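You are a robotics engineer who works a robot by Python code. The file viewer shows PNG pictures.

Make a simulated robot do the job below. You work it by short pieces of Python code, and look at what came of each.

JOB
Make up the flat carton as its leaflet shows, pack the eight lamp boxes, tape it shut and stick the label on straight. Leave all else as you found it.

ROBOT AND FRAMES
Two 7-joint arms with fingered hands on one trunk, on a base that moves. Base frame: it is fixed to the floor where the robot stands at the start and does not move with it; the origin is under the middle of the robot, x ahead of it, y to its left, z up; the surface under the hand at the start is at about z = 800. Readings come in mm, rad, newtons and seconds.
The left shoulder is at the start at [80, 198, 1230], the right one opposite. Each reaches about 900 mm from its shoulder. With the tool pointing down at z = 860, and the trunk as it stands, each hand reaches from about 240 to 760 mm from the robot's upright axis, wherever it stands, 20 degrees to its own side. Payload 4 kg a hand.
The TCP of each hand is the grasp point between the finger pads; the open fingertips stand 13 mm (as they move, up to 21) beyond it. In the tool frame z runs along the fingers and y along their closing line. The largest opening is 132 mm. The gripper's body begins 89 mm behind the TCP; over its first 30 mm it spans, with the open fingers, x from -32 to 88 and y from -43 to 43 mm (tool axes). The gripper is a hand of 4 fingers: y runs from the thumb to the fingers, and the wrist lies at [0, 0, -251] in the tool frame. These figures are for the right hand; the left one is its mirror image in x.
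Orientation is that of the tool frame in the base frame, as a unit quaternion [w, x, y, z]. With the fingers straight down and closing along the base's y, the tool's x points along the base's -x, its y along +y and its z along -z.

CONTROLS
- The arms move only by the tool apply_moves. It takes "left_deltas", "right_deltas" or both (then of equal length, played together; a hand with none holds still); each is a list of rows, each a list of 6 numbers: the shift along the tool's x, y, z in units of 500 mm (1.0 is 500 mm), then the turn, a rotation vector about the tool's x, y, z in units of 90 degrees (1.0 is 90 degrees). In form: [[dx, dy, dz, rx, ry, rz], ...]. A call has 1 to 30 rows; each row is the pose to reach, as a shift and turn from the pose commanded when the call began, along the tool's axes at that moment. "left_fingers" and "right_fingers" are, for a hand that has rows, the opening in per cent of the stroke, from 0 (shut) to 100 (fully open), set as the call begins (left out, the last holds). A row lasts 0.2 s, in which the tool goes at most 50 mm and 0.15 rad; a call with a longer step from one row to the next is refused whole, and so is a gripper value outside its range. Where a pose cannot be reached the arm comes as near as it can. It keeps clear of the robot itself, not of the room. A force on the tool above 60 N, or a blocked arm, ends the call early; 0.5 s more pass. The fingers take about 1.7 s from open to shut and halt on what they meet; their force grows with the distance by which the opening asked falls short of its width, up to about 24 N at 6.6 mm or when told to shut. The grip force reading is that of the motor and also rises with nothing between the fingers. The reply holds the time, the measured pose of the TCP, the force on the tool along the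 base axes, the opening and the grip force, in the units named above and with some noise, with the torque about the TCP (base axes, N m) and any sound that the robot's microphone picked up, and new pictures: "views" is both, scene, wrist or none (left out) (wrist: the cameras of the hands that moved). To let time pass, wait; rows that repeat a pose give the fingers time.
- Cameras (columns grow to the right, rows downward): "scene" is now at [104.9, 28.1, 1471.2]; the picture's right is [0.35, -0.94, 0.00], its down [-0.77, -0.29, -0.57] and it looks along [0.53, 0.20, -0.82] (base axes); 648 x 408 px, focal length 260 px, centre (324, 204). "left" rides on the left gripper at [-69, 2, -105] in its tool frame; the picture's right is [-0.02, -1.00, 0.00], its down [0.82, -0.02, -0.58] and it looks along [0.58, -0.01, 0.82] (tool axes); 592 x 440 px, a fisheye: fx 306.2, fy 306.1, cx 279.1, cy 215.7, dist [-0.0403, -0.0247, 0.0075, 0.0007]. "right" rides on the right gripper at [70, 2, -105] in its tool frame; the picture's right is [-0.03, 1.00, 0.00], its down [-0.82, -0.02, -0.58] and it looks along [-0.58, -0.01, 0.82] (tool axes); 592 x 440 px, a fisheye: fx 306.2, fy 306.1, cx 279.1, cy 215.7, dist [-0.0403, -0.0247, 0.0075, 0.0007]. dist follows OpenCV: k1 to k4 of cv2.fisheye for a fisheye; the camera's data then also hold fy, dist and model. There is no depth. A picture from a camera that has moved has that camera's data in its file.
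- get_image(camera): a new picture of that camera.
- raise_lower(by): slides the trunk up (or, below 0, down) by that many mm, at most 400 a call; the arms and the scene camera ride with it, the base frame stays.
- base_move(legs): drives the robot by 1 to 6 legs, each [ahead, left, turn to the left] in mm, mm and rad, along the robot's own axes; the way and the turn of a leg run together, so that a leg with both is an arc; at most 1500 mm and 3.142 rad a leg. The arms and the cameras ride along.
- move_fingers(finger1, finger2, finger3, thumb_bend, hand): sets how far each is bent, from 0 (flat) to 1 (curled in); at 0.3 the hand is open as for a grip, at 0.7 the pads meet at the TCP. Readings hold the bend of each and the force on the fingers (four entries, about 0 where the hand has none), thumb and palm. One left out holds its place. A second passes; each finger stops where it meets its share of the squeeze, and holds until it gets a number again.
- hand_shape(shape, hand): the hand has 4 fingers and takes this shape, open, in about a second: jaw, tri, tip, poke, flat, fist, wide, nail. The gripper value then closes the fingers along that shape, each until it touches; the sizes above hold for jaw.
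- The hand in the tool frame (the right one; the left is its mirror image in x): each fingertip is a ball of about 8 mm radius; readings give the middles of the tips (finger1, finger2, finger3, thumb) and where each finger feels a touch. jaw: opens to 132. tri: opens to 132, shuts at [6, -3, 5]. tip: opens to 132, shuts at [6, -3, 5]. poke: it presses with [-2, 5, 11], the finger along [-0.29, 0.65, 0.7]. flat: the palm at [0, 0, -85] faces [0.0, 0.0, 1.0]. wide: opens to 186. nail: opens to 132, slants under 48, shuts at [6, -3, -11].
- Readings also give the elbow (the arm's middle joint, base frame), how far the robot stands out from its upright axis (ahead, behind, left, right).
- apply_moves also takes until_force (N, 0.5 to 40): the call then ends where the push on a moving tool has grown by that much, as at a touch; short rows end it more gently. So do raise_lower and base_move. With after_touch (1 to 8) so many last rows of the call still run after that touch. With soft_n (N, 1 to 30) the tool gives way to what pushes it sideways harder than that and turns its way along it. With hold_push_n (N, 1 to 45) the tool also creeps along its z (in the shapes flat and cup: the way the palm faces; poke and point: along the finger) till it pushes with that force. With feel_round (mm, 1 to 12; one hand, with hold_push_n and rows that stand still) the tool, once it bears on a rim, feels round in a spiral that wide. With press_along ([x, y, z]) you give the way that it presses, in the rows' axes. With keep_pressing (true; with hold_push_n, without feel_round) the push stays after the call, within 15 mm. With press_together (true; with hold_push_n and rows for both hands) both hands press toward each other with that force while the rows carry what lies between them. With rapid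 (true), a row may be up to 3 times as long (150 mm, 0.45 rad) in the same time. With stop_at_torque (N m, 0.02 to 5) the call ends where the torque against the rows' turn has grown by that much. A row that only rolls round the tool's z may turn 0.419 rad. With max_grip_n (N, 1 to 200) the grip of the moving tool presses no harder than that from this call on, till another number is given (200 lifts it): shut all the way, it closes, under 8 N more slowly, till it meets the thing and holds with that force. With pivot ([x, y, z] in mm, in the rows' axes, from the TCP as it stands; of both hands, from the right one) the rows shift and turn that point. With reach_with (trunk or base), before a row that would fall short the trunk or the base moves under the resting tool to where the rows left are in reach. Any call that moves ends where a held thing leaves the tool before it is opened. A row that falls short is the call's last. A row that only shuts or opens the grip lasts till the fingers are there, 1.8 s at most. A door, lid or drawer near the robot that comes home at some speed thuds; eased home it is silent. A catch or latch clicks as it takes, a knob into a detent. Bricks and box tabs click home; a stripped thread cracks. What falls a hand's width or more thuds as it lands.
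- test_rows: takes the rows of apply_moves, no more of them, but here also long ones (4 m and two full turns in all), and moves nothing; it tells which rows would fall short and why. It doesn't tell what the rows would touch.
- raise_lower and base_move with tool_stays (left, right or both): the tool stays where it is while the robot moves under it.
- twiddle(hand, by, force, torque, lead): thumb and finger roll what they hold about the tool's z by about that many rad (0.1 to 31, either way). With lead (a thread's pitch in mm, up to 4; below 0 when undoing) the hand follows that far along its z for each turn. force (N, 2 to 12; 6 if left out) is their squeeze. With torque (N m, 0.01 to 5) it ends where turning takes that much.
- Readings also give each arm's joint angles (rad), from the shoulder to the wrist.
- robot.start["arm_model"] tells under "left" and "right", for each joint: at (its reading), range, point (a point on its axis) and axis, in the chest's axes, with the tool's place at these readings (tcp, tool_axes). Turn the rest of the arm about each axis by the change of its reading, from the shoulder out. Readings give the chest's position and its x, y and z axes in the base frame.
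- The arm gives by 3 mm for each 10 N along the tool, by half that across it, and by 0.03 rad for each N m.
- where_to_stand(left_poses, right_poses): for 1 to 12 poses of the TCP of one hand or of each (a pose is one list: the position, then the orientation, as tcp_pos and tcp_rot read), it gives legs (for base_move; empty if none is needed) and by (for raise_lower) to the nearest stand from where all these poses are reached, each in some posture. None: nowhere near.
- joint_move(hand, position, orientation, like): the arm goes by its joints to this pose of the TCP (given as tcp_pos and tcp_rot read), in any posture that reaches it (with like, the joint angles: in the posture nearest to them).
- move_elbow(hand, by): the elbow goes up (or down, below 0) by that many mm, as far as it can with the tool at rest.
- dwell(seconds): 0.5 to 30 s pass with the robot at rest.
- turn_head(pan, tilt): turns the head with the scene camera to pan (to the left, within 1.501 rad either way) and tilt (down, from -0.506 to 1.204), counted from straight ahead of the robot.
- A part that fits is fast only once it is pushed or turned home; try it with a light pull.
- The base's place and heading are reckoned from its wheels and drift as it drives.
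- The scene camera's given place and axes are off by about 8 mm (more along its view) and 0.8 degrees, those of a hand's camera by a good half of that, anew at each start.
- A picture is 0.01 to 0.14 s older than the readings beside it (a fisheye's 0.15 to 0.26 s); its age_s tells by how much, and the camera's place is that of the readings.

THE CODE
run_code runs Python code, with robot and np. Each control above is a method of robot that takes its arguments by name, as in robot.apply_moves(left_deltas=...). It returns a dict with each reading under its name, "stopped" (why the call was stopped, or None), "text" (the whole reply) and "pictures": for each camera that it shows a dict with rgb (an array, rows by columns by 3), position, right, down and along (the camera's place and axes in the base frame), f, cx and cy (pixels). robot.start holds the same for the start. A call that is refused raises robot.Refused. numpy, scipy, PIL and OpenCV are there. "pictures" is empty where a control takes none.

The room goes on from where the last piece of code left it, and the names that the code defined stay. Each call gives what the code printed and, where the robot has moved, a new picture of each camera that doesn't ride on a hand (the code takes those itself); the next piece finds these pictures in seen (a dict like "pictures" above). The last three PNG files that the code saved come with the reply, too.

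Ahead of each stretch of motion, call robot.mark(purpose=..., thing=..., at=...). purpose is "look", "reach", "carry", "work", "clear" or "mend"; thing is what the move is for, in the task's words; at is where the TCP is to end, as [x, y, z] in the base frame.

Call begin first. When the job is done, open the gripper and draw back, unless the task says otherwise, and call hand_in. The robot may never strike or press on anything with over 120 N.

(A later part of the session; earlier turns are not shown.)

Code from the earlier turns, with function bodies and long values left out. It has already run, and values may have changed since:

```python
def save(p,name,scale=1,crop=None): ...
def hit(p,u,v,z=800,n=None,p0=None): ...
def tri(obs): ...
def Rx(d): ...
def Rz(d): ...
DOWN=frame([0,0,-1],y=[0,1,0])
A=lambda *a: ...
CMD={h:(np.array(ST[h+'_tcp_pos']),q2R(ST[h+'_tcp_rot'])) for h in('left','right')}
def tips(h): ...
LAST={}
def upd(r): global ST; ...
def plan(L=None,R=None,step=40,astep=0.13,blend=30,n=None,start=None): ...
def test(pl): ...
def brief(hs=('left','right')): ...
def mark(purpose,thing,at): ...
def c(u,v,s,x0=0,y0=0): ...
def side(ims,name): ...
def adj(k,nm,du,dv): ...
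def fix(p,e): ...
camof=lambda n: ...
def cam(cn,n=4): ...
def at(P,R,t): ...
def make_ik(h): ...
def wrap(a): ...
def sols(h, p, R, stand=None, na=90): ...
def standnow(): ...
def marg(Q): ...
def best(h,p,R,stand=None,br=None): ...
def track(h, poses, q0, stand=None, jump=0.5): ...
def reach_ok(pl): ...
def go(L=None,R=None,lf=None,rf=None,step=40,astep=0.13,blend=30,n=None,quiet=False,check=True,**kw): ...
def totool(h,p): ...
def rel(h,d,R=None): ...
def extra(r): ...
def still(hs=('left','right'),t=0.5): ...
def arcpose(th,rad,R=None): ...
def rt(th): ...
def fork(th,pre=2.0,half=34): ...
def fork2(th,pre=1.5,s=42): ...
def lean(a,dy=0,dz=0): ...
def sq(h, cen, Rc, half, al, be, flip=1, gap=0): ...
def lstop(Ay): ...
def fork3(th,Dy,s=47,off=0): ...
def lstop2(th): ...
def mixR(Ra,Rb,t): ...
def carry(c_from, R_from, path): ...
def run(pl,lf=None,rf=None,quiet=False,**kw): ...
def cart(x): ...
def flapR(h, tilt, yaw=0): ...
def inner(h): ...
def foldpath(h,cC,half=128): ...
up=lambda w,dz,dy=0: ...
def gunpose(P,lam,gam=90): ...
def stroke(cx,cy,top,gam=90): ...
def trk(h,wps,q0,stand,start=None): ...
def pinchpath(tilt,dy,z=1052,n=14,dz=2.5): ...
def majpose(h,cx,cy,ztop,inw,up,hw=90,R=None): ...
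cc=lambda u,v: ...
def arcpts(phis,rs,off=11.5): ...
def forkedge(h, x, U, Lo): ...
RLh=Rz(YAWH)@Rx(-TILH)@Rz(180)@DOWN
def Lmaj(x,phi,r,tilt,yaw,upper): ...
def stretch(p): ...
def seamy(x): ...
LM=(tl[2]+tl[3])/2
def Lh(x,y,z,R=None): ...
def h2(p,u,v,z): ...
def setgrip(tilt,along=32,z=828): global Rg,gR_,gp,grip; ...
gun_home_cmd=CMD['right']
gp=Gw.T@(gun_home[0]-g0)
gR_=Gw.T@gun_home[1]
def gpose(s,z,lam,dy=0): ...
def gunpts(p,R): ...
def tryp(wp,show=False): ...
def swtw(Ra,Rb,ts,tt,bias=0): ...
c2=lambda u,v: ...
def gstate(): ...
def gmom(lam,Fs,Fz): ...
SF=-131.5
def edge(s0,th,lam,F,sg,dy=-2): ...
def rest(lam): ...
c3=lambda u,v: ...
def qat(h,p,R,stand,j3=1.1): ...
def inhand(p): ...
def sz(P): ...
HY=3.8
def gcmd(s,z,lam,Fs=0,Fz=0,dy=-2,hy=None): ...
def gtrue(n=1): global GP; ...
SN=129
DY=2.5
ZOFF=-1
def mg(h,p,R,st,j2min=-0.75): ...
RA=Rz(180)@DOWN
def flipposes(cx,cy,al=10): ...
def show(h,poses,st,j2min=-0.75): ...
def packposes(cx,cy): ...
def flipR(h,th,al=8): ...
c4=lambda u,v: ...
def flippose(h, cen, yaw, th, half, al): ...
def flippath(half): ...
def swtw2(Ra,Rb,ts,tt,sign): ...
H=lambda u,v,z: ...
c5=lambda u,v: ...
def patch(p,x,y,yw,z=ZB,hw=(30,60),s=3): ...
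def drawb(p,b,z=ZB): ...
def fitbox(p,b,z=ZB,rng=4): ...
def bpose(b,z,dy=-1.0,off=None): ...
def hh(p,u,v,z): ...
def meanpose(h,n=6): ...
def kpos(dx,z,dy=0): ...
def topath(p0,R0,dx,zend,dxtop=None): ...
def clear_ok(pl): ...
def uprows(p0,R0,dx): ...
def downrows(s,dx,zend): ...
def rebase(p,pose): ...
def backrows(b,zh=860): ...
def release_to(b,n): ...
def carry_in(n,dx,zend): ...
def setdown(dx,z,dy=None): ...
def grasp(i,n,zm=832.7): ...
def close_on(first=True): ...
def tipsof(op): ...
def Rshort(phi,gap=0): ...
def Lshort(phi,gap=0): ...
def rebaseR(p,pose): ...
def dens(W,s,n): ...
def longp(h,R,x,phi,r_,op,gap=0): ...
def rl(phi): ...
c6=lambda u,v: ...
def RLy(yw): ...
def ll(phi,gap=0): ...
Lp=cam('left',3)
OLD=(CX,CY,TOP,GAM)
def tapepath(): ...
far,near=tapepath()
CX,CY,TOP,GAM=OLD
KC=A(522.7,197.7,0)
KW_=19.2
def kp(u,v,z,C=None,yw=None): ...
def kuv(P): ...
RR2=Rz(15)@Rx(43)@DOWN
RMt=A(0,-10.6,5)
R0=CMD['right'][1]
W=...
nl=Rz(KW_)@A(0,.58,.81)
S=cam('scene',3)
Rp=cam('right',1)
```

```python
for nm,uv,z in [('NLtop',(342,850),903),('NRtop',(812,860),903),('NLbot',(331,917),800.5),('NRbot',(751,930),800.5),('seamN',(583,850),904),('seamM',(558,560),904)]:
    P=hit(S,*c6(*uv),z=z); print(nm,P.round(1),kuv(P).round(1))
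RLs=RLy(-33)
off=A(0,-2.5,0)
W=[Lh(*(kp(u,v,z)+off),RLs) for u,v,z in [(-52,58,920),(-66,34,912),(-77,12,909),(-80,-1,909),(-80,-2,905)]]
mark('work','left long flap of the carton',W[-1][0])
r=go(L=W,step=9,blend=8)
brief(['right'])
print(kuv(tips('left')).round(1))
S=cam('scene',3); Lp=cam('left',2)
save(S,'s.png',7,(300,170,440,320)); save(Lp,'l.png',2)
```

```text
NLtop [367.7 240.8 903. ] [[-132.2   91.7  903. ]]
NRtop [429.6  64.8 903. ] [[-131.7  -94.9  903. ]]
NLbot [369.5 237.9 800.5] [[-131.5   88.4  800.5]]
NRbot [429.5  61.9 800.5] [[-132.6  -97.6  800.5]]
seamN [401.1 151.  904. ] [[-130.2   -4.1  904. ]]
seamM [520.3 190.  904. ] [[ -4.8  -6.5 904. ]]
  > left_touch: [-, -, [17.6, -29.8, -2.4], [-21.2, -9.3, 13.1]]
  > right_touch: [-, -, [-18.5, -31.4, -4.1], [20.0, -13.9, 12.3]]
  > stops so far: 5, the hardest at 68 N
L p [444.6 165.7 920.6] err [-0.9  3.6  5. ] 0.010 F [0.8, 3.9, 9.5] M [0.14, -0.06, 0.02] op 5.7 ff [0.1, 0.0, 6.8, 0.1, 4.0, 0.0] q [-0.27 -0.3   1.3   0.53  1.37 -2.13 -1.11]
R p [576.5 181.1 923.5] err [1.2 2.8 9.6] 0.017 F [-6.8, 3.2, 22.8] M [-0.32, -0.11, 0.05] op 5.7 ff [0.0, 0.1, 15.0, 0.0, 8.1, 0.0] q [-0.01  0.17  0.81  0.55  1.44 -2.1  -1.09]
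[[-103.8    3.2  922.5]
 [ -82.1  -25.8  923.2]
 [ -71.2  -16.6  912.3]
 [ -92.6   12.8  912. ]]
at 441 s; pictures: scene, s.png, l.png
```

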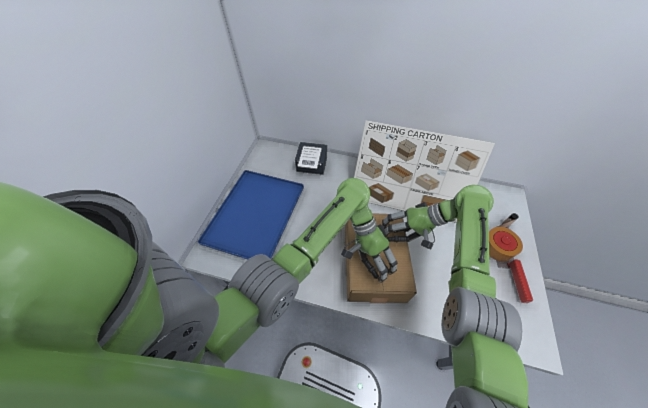

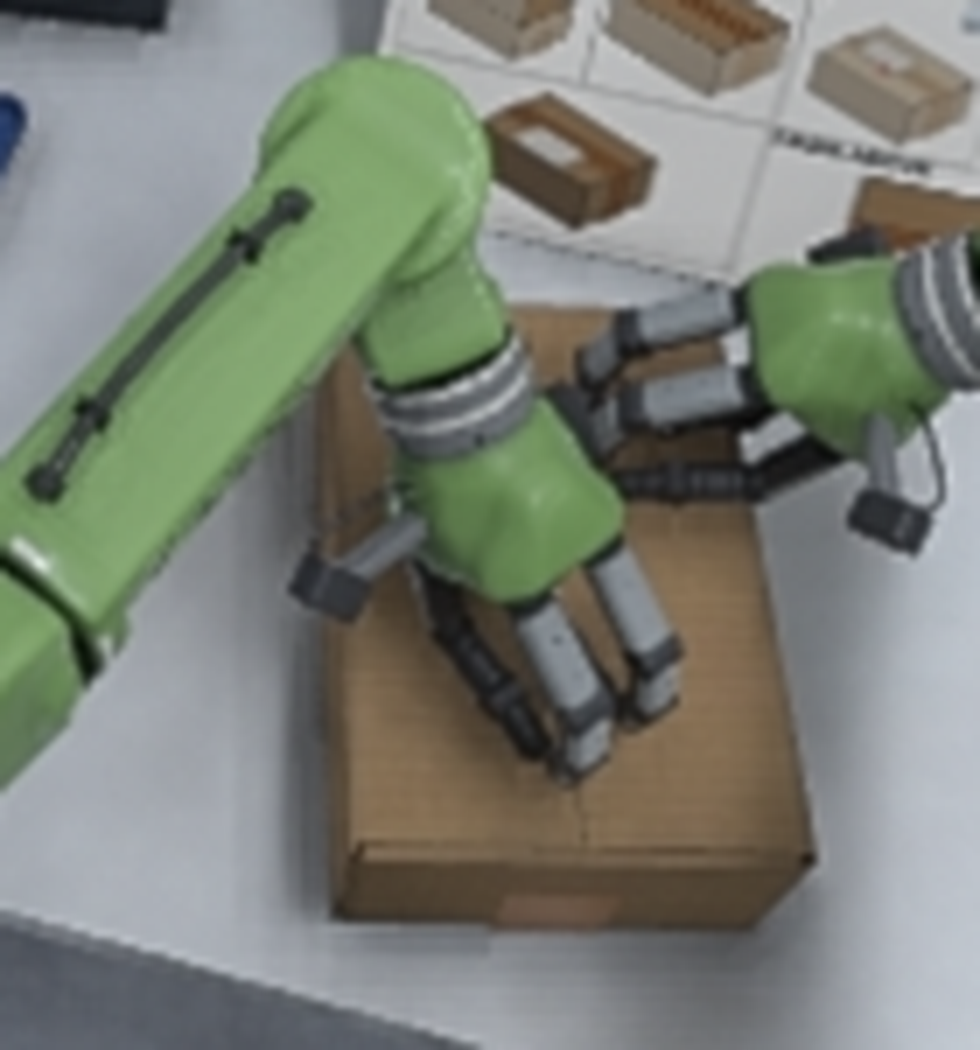

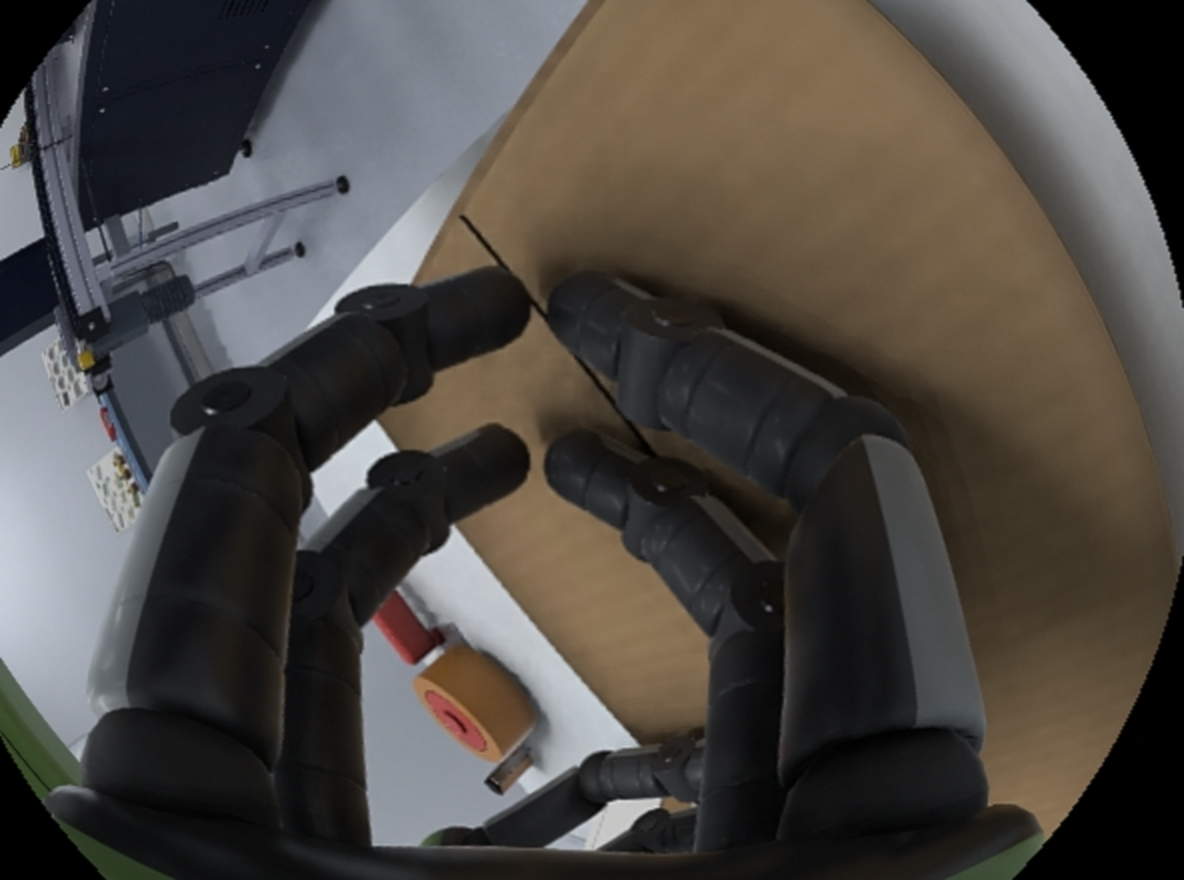

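```python
for uv in [(462,216),(510,272),(575,357),(650,453)]: 
    P=hh(Lp,*uv,904); P2=hh(rebase(Lp,(CMD['left'][0]+A(0,0,4),CMD['left'][1])),*uv,904); print('seam',kuv(P).round(1),kuv(P2).round(1))
for uv in [(880,5),(1060,240),(1165,500)]: print('left edge',kuv(hh(Lp,*uv,903)).round(1))
for uv in [(385,425),(460,530),(630,735)]: print('right edge',kuv(hh(Lp,*uv,903)).round(1))
for uv in [(590,0),(500,130),(415,275)]: print('near edge',kuv(hh(Lp,*uv,902)).round(1))
Rp=cam('right',2); save(Rp,'r.png',2)
print(kuv(CMD['left'][0]+CMD['left'][1]@LM))
```

```text
seam [[-129.4   -6.2  904. ]] [[-129.5  -11.2  904. ]]
seam [[-111.1   -5.7  904. ]] [[-111.2  -10.5  904. ]]
seam [[-87.   -6.5 904. ]] [[-87.3 -10.9 904. ]]
seam [[-60.6  -6.4 904. ]] [[-61.2 -10.5 904. ]]
left edge [[-94.8  89.2 903. ]]
left edge [[-51.6  88.3 903. ]]
left edge [[ -1.3  88.7 903. ]]
right edge [[-116.8  -98.1  903. ]]
right edge [[ -72.7 -100.2  903. ]]
right edge [[  25.5 -101.3  903. ]]
near edge [[-134.    53.5  902. ]]
near edge [[-134.   17.  902.]]
near edge [[-134.1  -35.8  902. ]]
[[-80.82216662  -4.36094093 905.        ]]
at 441 s; pictures: r.png
```

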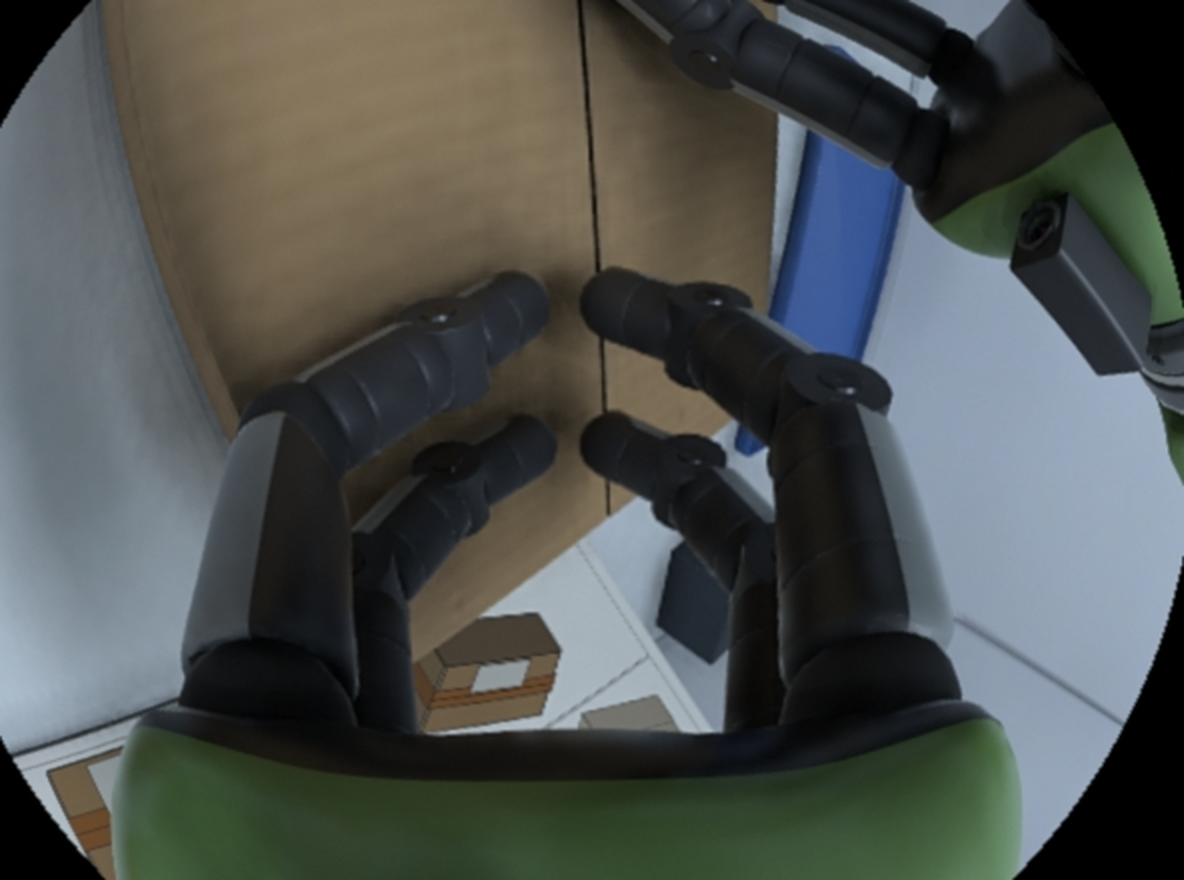

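```python
for uv in [(580,0),(598,265),(604,400),(609,513)]: print('seam R',kuv(hh(Rp,*uv,904)).round(1))
RLs=Rz(-33)@Rx(-34)@RA
pL=kp(-80.8,-8.9,903)
KC=kp(-1,-6,0)
LW=[Lh(*pL,RLs)]
RP=Rx(43)@DOWN; RT=A(18,10.6,5)
W=[(CMD['right'][0]+A(0,-1,14),CMD['right'][1]),(at(kp(5,-70,950),mixR(RR2,RP,.3),RT),mixR(RR2,RP,.3)),(at(kp(-55,-128,935),mixR(RR2,RP,.7),RT),mixR(RR2,RP,.7)),(at(kp(-110,-125,880),RP,RT),RP),(at(kp(-116,-108,866),RP,RT),RP)]
plR=plan(R=W,step=30,blend=20); N=len(plR['right'])
plL=dens([LW[0],LW[0]],CMD['left'],[2,N-2])
pl={'left':plL,'right':plR['right']}
print(N,test(pl))
```

```text
seam R [[-36.9  -2.2 904. ]]
seam R [[ 31.8  -1.9 904. ]]
seam R [[ 74.4  -1.7 904. ]]
seam R [[122.7  -1.  904. ]]
9 every row is in reach
at 441 s; pictures: scene
```

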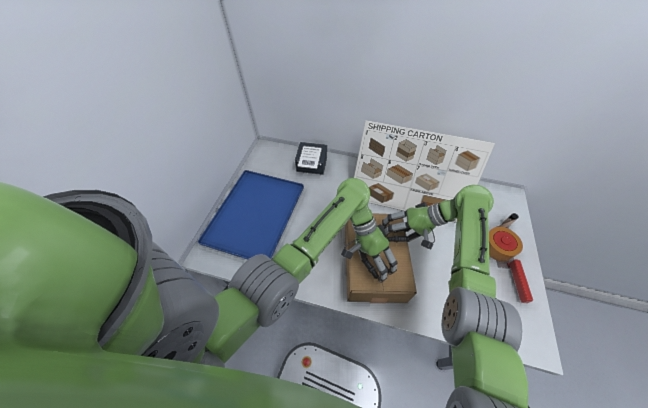

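```python
pl={'left':plL+[LW[0]],'right':[CMD['right']]+plR['right']}
mark('mend','carton',W[-1][0])
r=run(pl)
print(kuv(tips('left')).round(1)); print(kuv(tips('right')).round(1))
S=cam('scene',3); Lp=cam('left',2); Rp=cam('right',2)
save(S,'s.png',7,(300,170,440,320)); side([Lp,Rp],'l.png')
```

```text
> left_touch: [-, -, [18.1, -14.8, 10.8], [-19.8, -11.2, 13.7]]
  > stops so far: 5, the hardest at 68 N
L p [447.8 158.5 921.1] err [1.2 1.3 7.9] 0.007 F [-4.8, 2.0, 21.8] M [0.13, 0.1, 0.0] op 5.5 ff [0.0, 0.0, 9.9, 0.0, 11.8, 0.0] q [-0.31 -0.31  1.33  0.54  1.3  -2.1  -1.08]
R p [466.8  41.3 862.5] err [-0.9  0.9  0.1] 0.005 F [0.0, 0.2, -0.9] M [0.0, 0.02, -0.01] op 5.1 ff [0.2, 0.0, 0.0, 0.0, 0.1, 0.0] q [ 0.39 -0.36  0.98  0.85  1.46 -2.19 -1.17]
[[-102.2    1.3  922.3]
 [ -80.6  -27.8  922.9]
 [ -67.1  -17.4  911.8]
 [ -89.9   11.8  910.7]]
[[-116.7 -106.8  866.5]
 [ -82.1 -117.3  865.2]
 [ -88.1 -132.7  850.9]
 [-121.4 -121.5  851.6]]
at 444 s; pictures: scene, s.png, l.png
```

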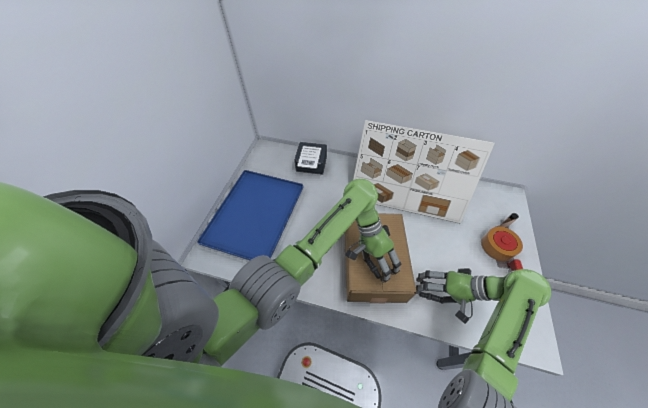

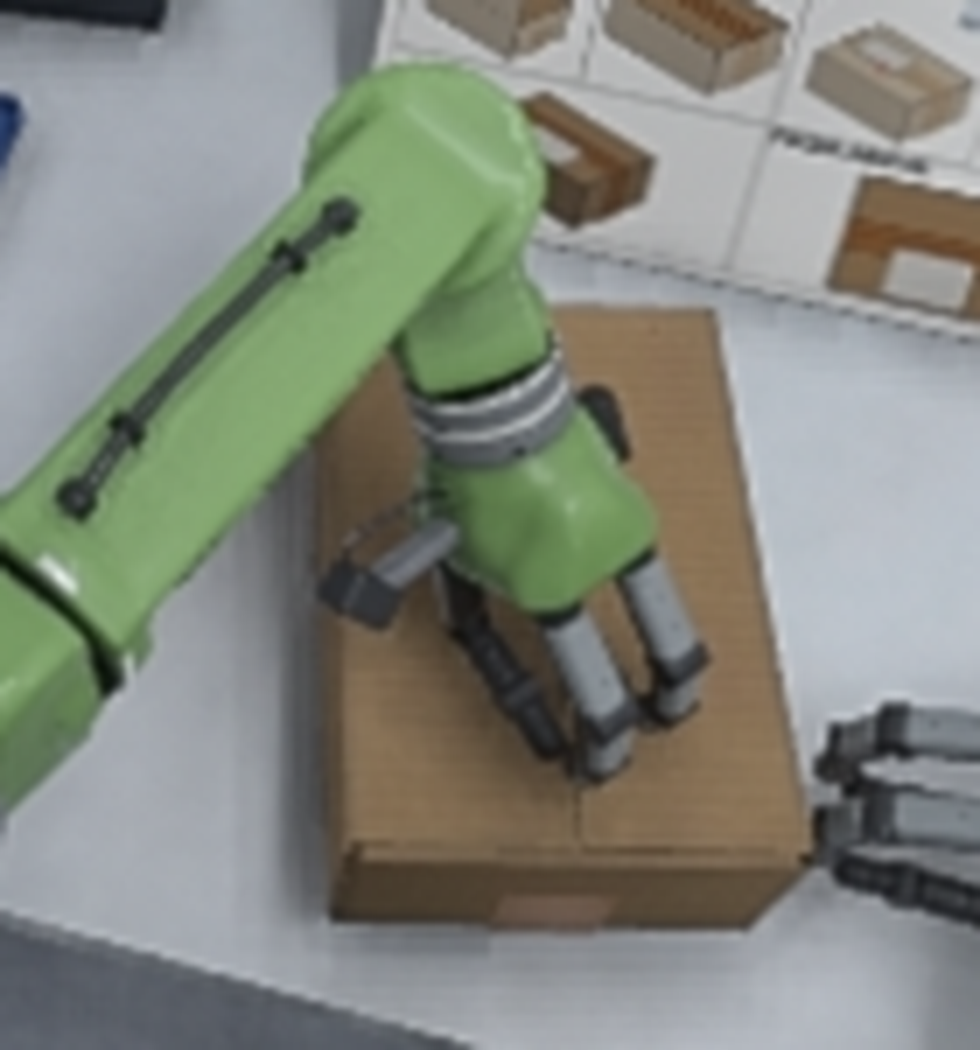

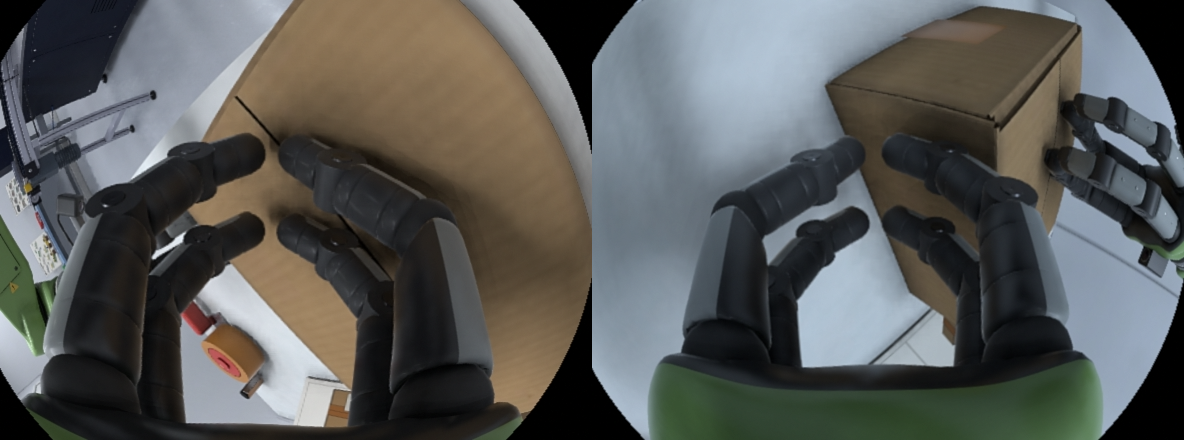

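```python
PV=kp(110,0,0)
L0=CMD['left'][0]+CMD['left'][1]@LM; R0c=kp(-116,-108+6+2.5,866)
def turnto(P,d): return PV+Rz(d)@(P-PV)
ds=[0,-1.5,-4,-6.5,-9,-11,-12]
pl={'left':[Lh(*(turnto(L0,d)+A(0,0,2.5)),RLs) for d in ds],'right':[(at(turnto(R0c,d),RP,RT),RP) for d in ds]}
mark('mend','carton',pl['right'][-1][0])
if reach_ok(pl): r=run(pl)
S=cam('scene',3); Lp=cam('left',2); Rp=cam('right',2)
save(S,'s.png',7,(300,170,440,320)); save(Lp,'l.png',2)
```

```text
> left_touch: [-, -, [18.9, -16.6, 11.0], [-18.6, -12.8, 14.2]]
  > right_touch: [[20.2, 30.6, -4.5], -, -, -]
  > stops so far: 5, the hardest at 68 N
L p [438.6 197.7 923. ] err [1.7 2.  7.3] 0.007 F [-3.1, 3.7, 17.7] M [0.2, 0.09, -0.09] op 5.6 ff [0.0, 0.1, 7.2, 0.0, 11.0, 0.0] q [-0.23 -0.42  1.41  0.58  1.33 -2.18 -1.1 ]
R p [436.4  86.8 863.8] err [ 2.5 -2.9  1.4] 0.006 F [4.1, -8.6, -1.9] M [0.19, 0.06, 0.11] op 4.5 ff [9.9, 0.0, 0.1, 0.0, 0.1, 0.1] q [ 0.3  -0.55  1.03  1.    1.44 -2.11 -1.13]
at 446 s; pictures: scene, s.png, l.png
```

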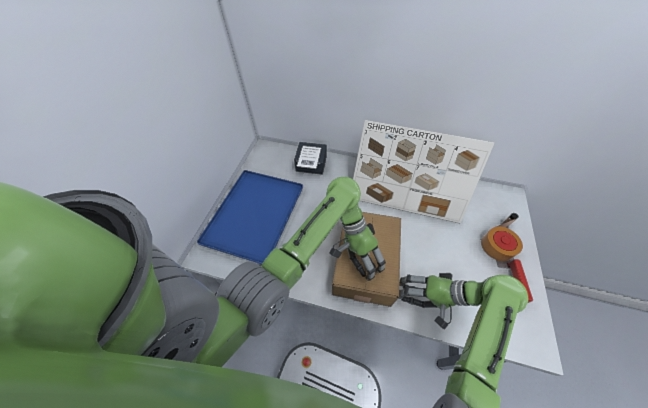

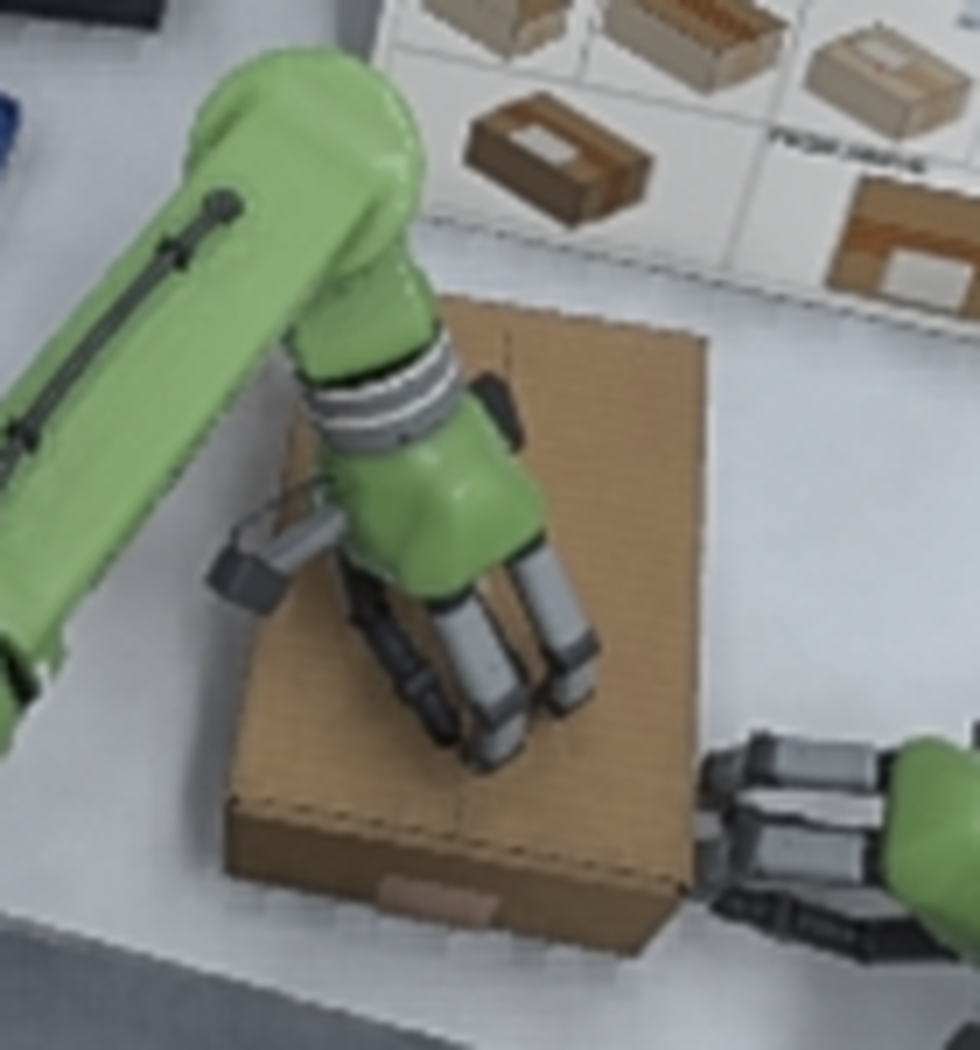

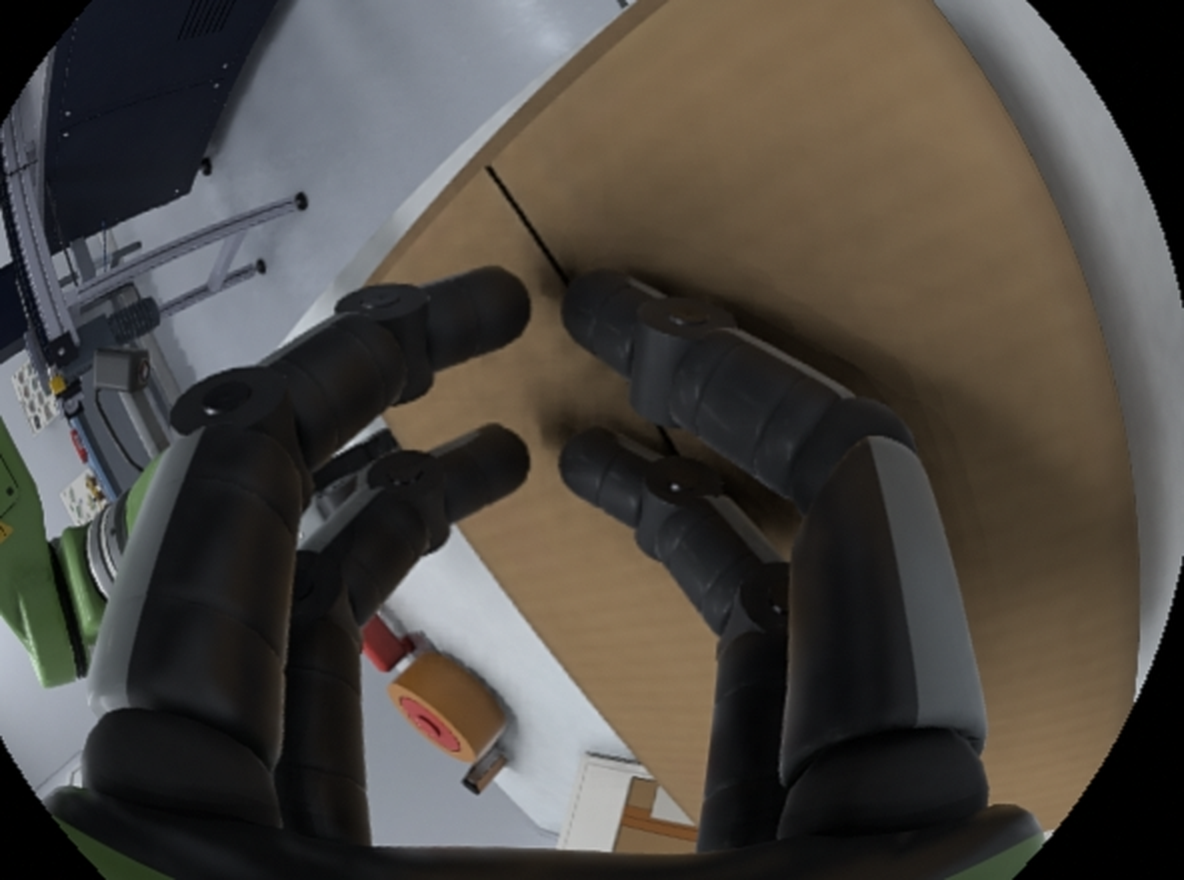

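```python
pts={nm:hit(S,*c6(*uv),z=z) for nm,uv,z in [('NL',(228,797),903),('NR',(692,888),903),('FR',(708,338),903),('NLb',(226,873),800.5),('NRb',(637,955),800.5),('sN',(457,832),904),('sF',(508,332),904)]}
for k,v in pts.items(): print(k,v.round(1))
yw_=lambda a,b: np.degrees(np.arctan2(b[1]-a[1],b[0]-a[0]))
print(yw_(pts['NR'],pts['FR']),yw_(pts['sN'],pts['sF']),yw_(pts['NR'],pts['NL'])-90,yw_(pts['NRb'],pts['NLb'])-90)
sp=[hh(Lp,*uv,904) for uv in [(488,167),(565,281),(668,440)]]; print(np.round(sp,1),yw_(sp[0],sp[2]))
print(tips('left').round(1)); print(tips('right').round(1))
```

```text
NL [372.6 289.4 903. ]
NR [402.7 106.7 903. ]
FR [657.7 149.7 903. ]
NLb [371.9 287.2 800.5]
NRb [402.  106.4 800.5]
sN [391.2 199.  904. ]
sF [627.1 239.1 904. ]
9.57926007182319 9.634010151127578 9.370494264357276 9.440966123013112
[[389.6 195.8 904. ]
 [419.9 200.6 904. ]
 [459.9 207.5 904. ]] 9.507045305842244
[[417.6 198.6 924.2]
 [447.5 178.2 924.7]
 [457.1 193.6 913.2]
 [426.8 213.5 912.9]]
[[418.5  95.7 865. ]
 [454.3  99.4 866.5]
 [453.7  83.  852.2]
 [418.6  82.5 852.9]]
at 446 s; pictures: none, as the robot has not moved
```

```python
KC=A(517.4,219.7,0); KW_=9.5; PV=kp(160,0,0)
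L0=CMD['left'][0]+CMD['left'][1]@LM; R0c=CMD['right'][0]+CMD['right'][1]@RT
ds=[-2,-4.5,-7,-8.5]
pl={'left':[Lh(*(turnto(L0,d)+A(0,0,0.5)),RLs) for d in ds],'right':[(at(turnto(R0c,d),RP,RT),RP) for d in ds]}
mark('mend','carton',pl['right'][-1][0])
if reach_ok(pl): r=run(pl)
S=cam('scene',3); Lp=cam('left',2); Rp=cam('right',2)
save(S,'s.png',7,(300,170,440,320)); save(Lp,'l.png',2)
```

```text
> left_touch: [-, -, [17.8, -15.0, 11.8], [-19.7, -10.4, 13.6]]
  > right_touch: [[18.3, 32.5, -4.3], [-18.1, 33.3, -2.3], -, -]
  > stops so far: 5, the hardest at 68 N
L p [433.2 233.1 922.3] err [0.3 2.1 6.1] 0.008 F [-1.8, 4.8, 17.1] M [0.18, 0.07, -0.12] op 4.6 ff [0.0, 0.1, 6.9, 0.0, 10.4, 0.0] q [-0.14 -0.49  1.45  0.6   1.35 -2.25 -1.14]
R p [415.6 126.4 862.2] err [ 0.4 -3.2 -0.2] 0.006 F [0.3, -9.5, -2.0] M [0.2, -0.01, 0.12] op 5.1 ff [8.9, 1.2, 0.0, 0.0, 0.1, 0.0] q [ 0.19 -0.66  1.03  1.1   1.4  -2.   -1.12]
at 448 s; pictures: scene, s.png, l.png
```

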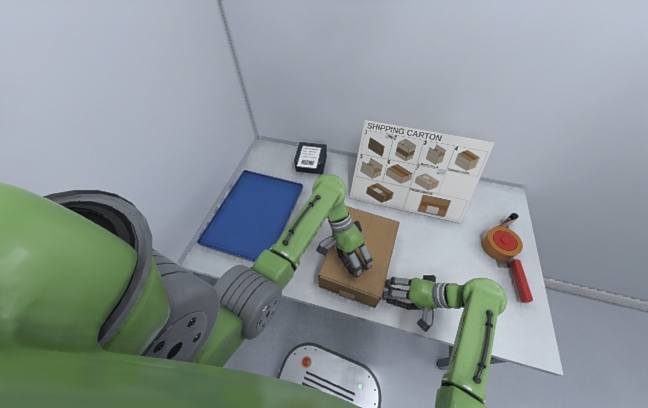

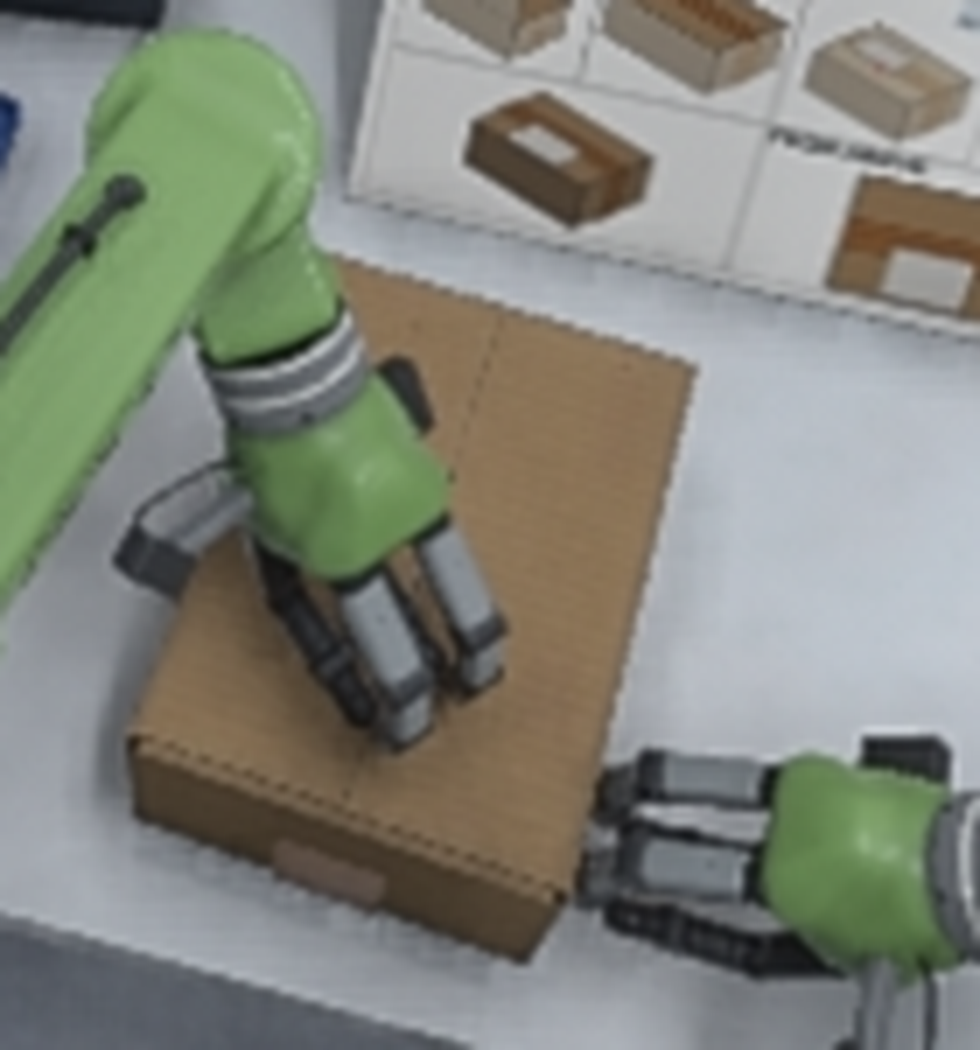

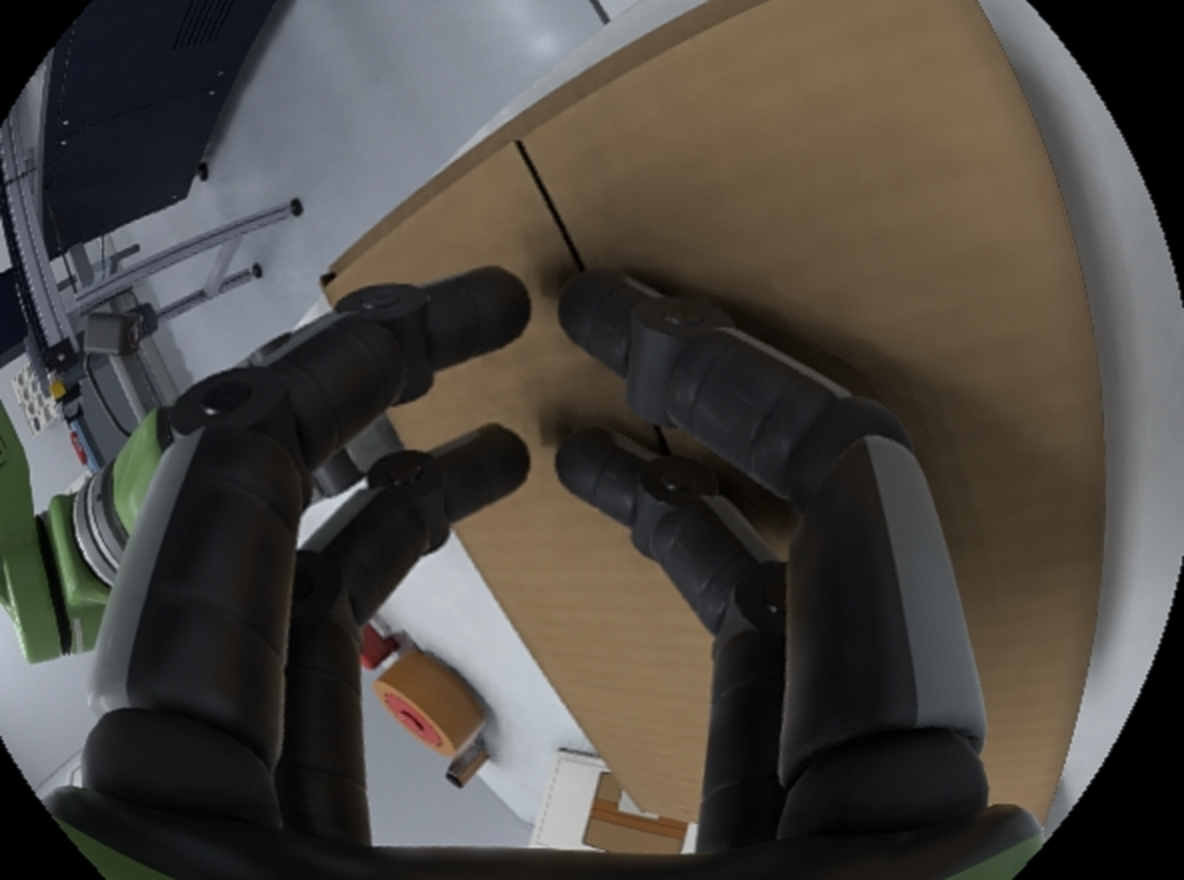

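```python
pts={nm:hit(S,*c6(*uv),z=z) for nm,uv,z in [('NL',(128,737),903),('NR',(568,899),903),('FR',(698,369),903),('NLb',(137,816),800.5),('NRb',(525,963),800.5),('sN',(343,797),904),('sF',(502,317),904)]}
for k,v in pts.items(): print(k,v.round(1))
print(yw_(pts['NR'],pts['FR']),yw_(pts['sN'],pts['sF']),yw_(pts['NR'],pts['NL'])-90,yw_(pts['NRb'],pts['NLb'])-90)
sp=[hh(Lp,*uv,904) for uv in [(518,142),(582,268),(660,440)]]; print(np.round(sp,1),yw_(sp[0],sp[2]))
print('NR',hh(Lp,323,280,903),'FR',hh(Lp,640,808,903))
print(tips('left').round(1))
CX,CY,TOP,GAM=515,241,904,91
for st in [(50,210,0,1300),(50,210,0,1270),(80,210,0,1300),(100,210,0,1330),(100,210,0,1360),(120,210,0,1380)]:
    print(st,[round(mg('right',*gpose(*w),st)[0],2) for w in far],' gun',round(mg('right',*gun_home_cmd,st)[0],2),'left',mg('left',*CMD['left'],st)[0].__round__(2),mg('left',*CMD['left'],st)[1].round(2))
print(standnow())
save(S,'s.png',5,(440,190,580,330))
```

```text
NL [381.3 336.3 903. ]
NR [381.3 151.3 903. ]
FR [638.9 150.8 903. ]
NLb [381.5 333.9 800.5]
NRb [381.2 151.7 800.5]
sN [388.3 245.9 904. ]
sF [634.1 243.9 904. ]
-0.12001689893769703 -0.4666005545962313 -0.005940897475454676 -0.09427851319102842
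[[384.7 242.1 904. ]
 [414.6 242.2 904. ]
 [455.1 241.6 904. ]] -0.42675108008111434
NR [381.16671303 150.17132382 903.        ] FR [638.5897738  150.05309934 903.        ]
[[412.2 234.  923.5]
 [442.1 213.5 924. ]
 [450.8 226.4 911.4]
 [420.4 248.7 912.1]]
(50, 210, 0, 1300) [0.61, 0.57, 0.45, 0.57, 0.64, 0.63, 0.62, 0.6]  gun 0.54 left 0.14 [-0.15 -0.51  1.51  0.78  1.68 -2.63 -0.72]
(50, 210, 0, 1270) [0.62, 0.54, 0.63, 0.63, 0.64, 0.63, 0.61, 0.6]  gun 0.65 left 0.08 [-0.15 -0.51  1.57  0.79  1.83 -2.78 -0.54]
(80, 210, 0, 1300) [0.64, 0.64, 0.65, 0.64, 0.63, 0.63, 0.61, 0.59]  gun 0.67 left 0.1 [-0.17 -0.6   1.42  1.03  1.81 -2.76 -0.55]
(100, 210, 0, 1330) [0.63, 0.64, 0.64, 0.64, 0.64, 0.63, 0.61, 0.59]  gun 0.8 left 0.12 [-0.18 -0.59  1.2   1.24  1.8  -2.74 -0.55]
(100, 210, 0, 1360) [0.64, 0.63, 0.61, 0.64, 0.64, 0.64, 0.62, 0.51]  gun 0.6 left 0.19 [-0.18 -0.56  1.11  1.23  1.65 -2.6  -0.72]
(120, 210, 0, 1380) [0.64, 0.65, 0.55, 0.65, 0.64, 0.63, 0.61, 0.46]  gun 0.7 left 0.21 [-0.19 -0.54  0.93  1.4   1.64 -2.58 -0.73]
(49.6, 207.3, -0.0033999868987575365, 1386.9)
at 448 s; pictures: s.png
```

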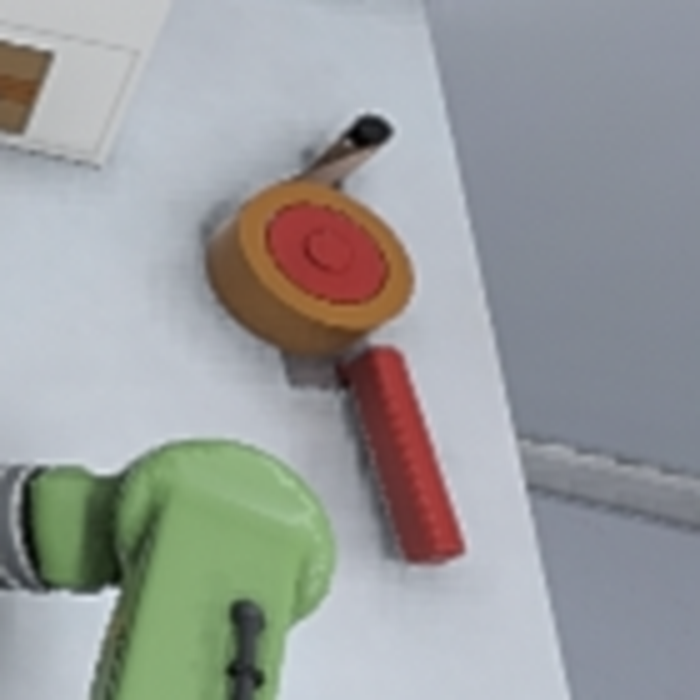

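```python
G0=gunpts(*gun_home_cmd); print({k:v.round(0) for k,v in G0.items()})
print('handle end',hit(S,*c(433,555,5,440,190),z=838),'handle start',hit(S,*c(372,352,5,440,190),z=843),'roller',hit(S,*c(370,130,5,440,190),z=856),'roll',hit(S,*c(326,248,5,440,190),z=858))
Rg=gun_home_cmd[1]; PH=gun_home_cmd[0]+A(0,0,60+87)
W=[(A(420,98,868),RP),(A(520,-60,935),mixR(RP,Rg,.55)),(PH,Rg)]
plR=plan(R=W,step=45,blend=40)['right']; N=len(plR)
L1=rel('left',(0,4.5,0))
pl={'left':dens([CMD['left'],L1,L1],CMD['left'],[1,2,N-3]),'right':plR}
mark('reach','tape gun',gun_home_cmd[0])
if reach_ok(pl): r=run(pl,rf=50)
Lp=cam('left',2); sp=[hh(Lp,*uv,904) for uv in [(518,142),(582,268),(660,440)]]
save(Lp,'l.png',2)
print(standnow())
```

```text
{'roller': array([ 838., -225.,  827.]), 'rollerL': array([ 838., -225.,  799.]), 'rollerR': array([ 839., -224.,  853.]), 'roll': array([ 722., -195.,  828.]), 'hend': array([ 550., -270.,  829.]), 'blade': array([ 820., -206.,  827.])}
handle end [ 546.7516203  -262.08860343  838.        ] handle start [ 669.10083875 -230.47258919  843.        ] roller [ 840.63080924 -228.4412853   856.        ] roll [ 727.89392608 -196.04811982  858.        ]
  > left_touch: [-, -, [18.0, -15.0, 11.1], [-18.4, -10.5, 14.4]]
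  > stops so far: 5, the hardest at 68 N
L p [435.3 236.6 923. ] err [2.4 1.1 6.8] 0.007 F [-1.2, -3.2, 14.6] M [-0.01, -0.07, 0.02] op 5.8 ff [0.1, 0.0, 7.9, 0.0, 6.4, 0.0] q [-0.13 -0.5   1.45  0.6   1.36 -2.25 -1.15]
R p [ 639.5 -243.7  975. ] err [-0.7  0.1  0. ] 0.002 F [0.4, 0.7, 0.2] M [-0.02, -0.01, 0.02] op 64.7 ff [0.0, 0.0, 0.0, 0.0, 0.0, 0.0] q [ 0.46  0.6   0.55  0.6   0.75 -2.16 -1.55]
(51.5, 207.1, -0.0033999868987575365, 1386.7)
at 451 s; pictures: scene, l.png
```

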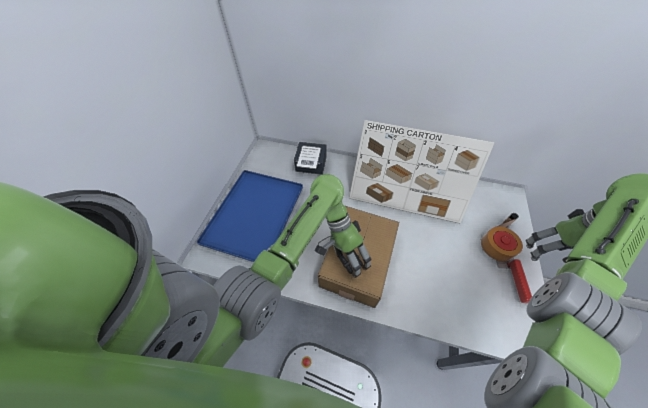

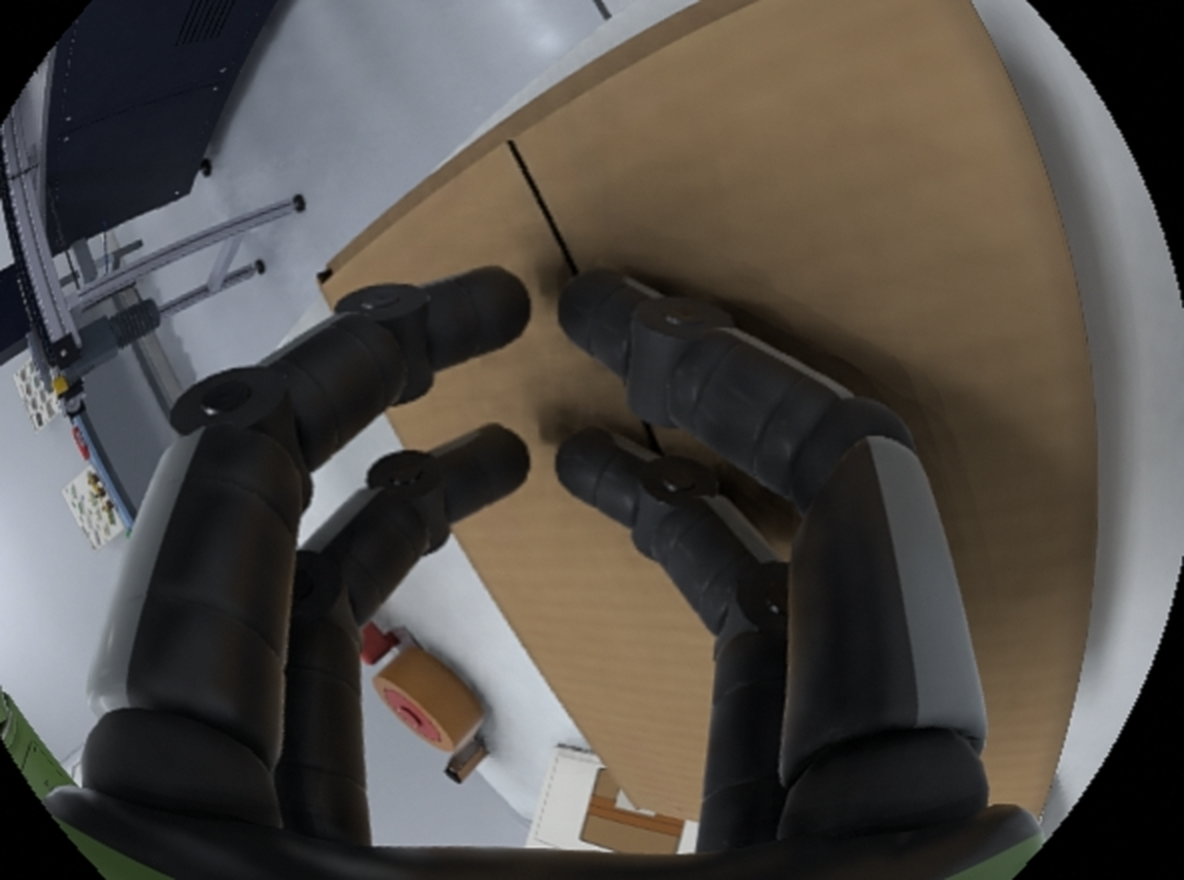

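```python
Lkeep=CMD['left']
mark('reach','tape gun',gun_home_cmd[0])
r=upd(robot.raise_lower(by=-87,tool_stays='left')); extra(r)
CMD['right']=(CMD['right'][0]+A(0,0,-87),CMD['right'][1])
brief(); print(standnow())
Rp=cam('right',3); Lp=cam('left',1); save(Rp,'r.png',2); save(Lp,'l.png',1)
```

```text
> left_touch: [-, -, [18.3, -15.7, 10.6], [-21.7, -11.7, 14.2]]
  > stops so far: 5, the hardest at 68 N
L p [434.1 235.3 922.7] err [ 1.2 -0.2  6.5] 0.007 F [-1.3, -2.2, 12.9] M [0.0, -0.05, 0.05] op 6.8 ff [0.1, 0.0, 8.3, 0.0, 4.5, 0.1] q [-0.13 -0.57  1.65  0.65  1.58 -2.53 -0.85]
R p [ 640.3 -243.1  887.6] err [ 0.1  0.7 -0.4] 0.002 F [-0.2, 0.3, 0.3] M [0.0, 0.02, 0.06] op 64.7 ff [0.1, 0.0, 0.1, 0.0, 0.1, 0.0] q [ 0.46  0.62  0.44  0.69  0.77 -2.18 -1.54]
(51.0, 208.3, -0.00329998802107827, 1306.8)
at 453 s; pictures: scene, r.png, l.png
```

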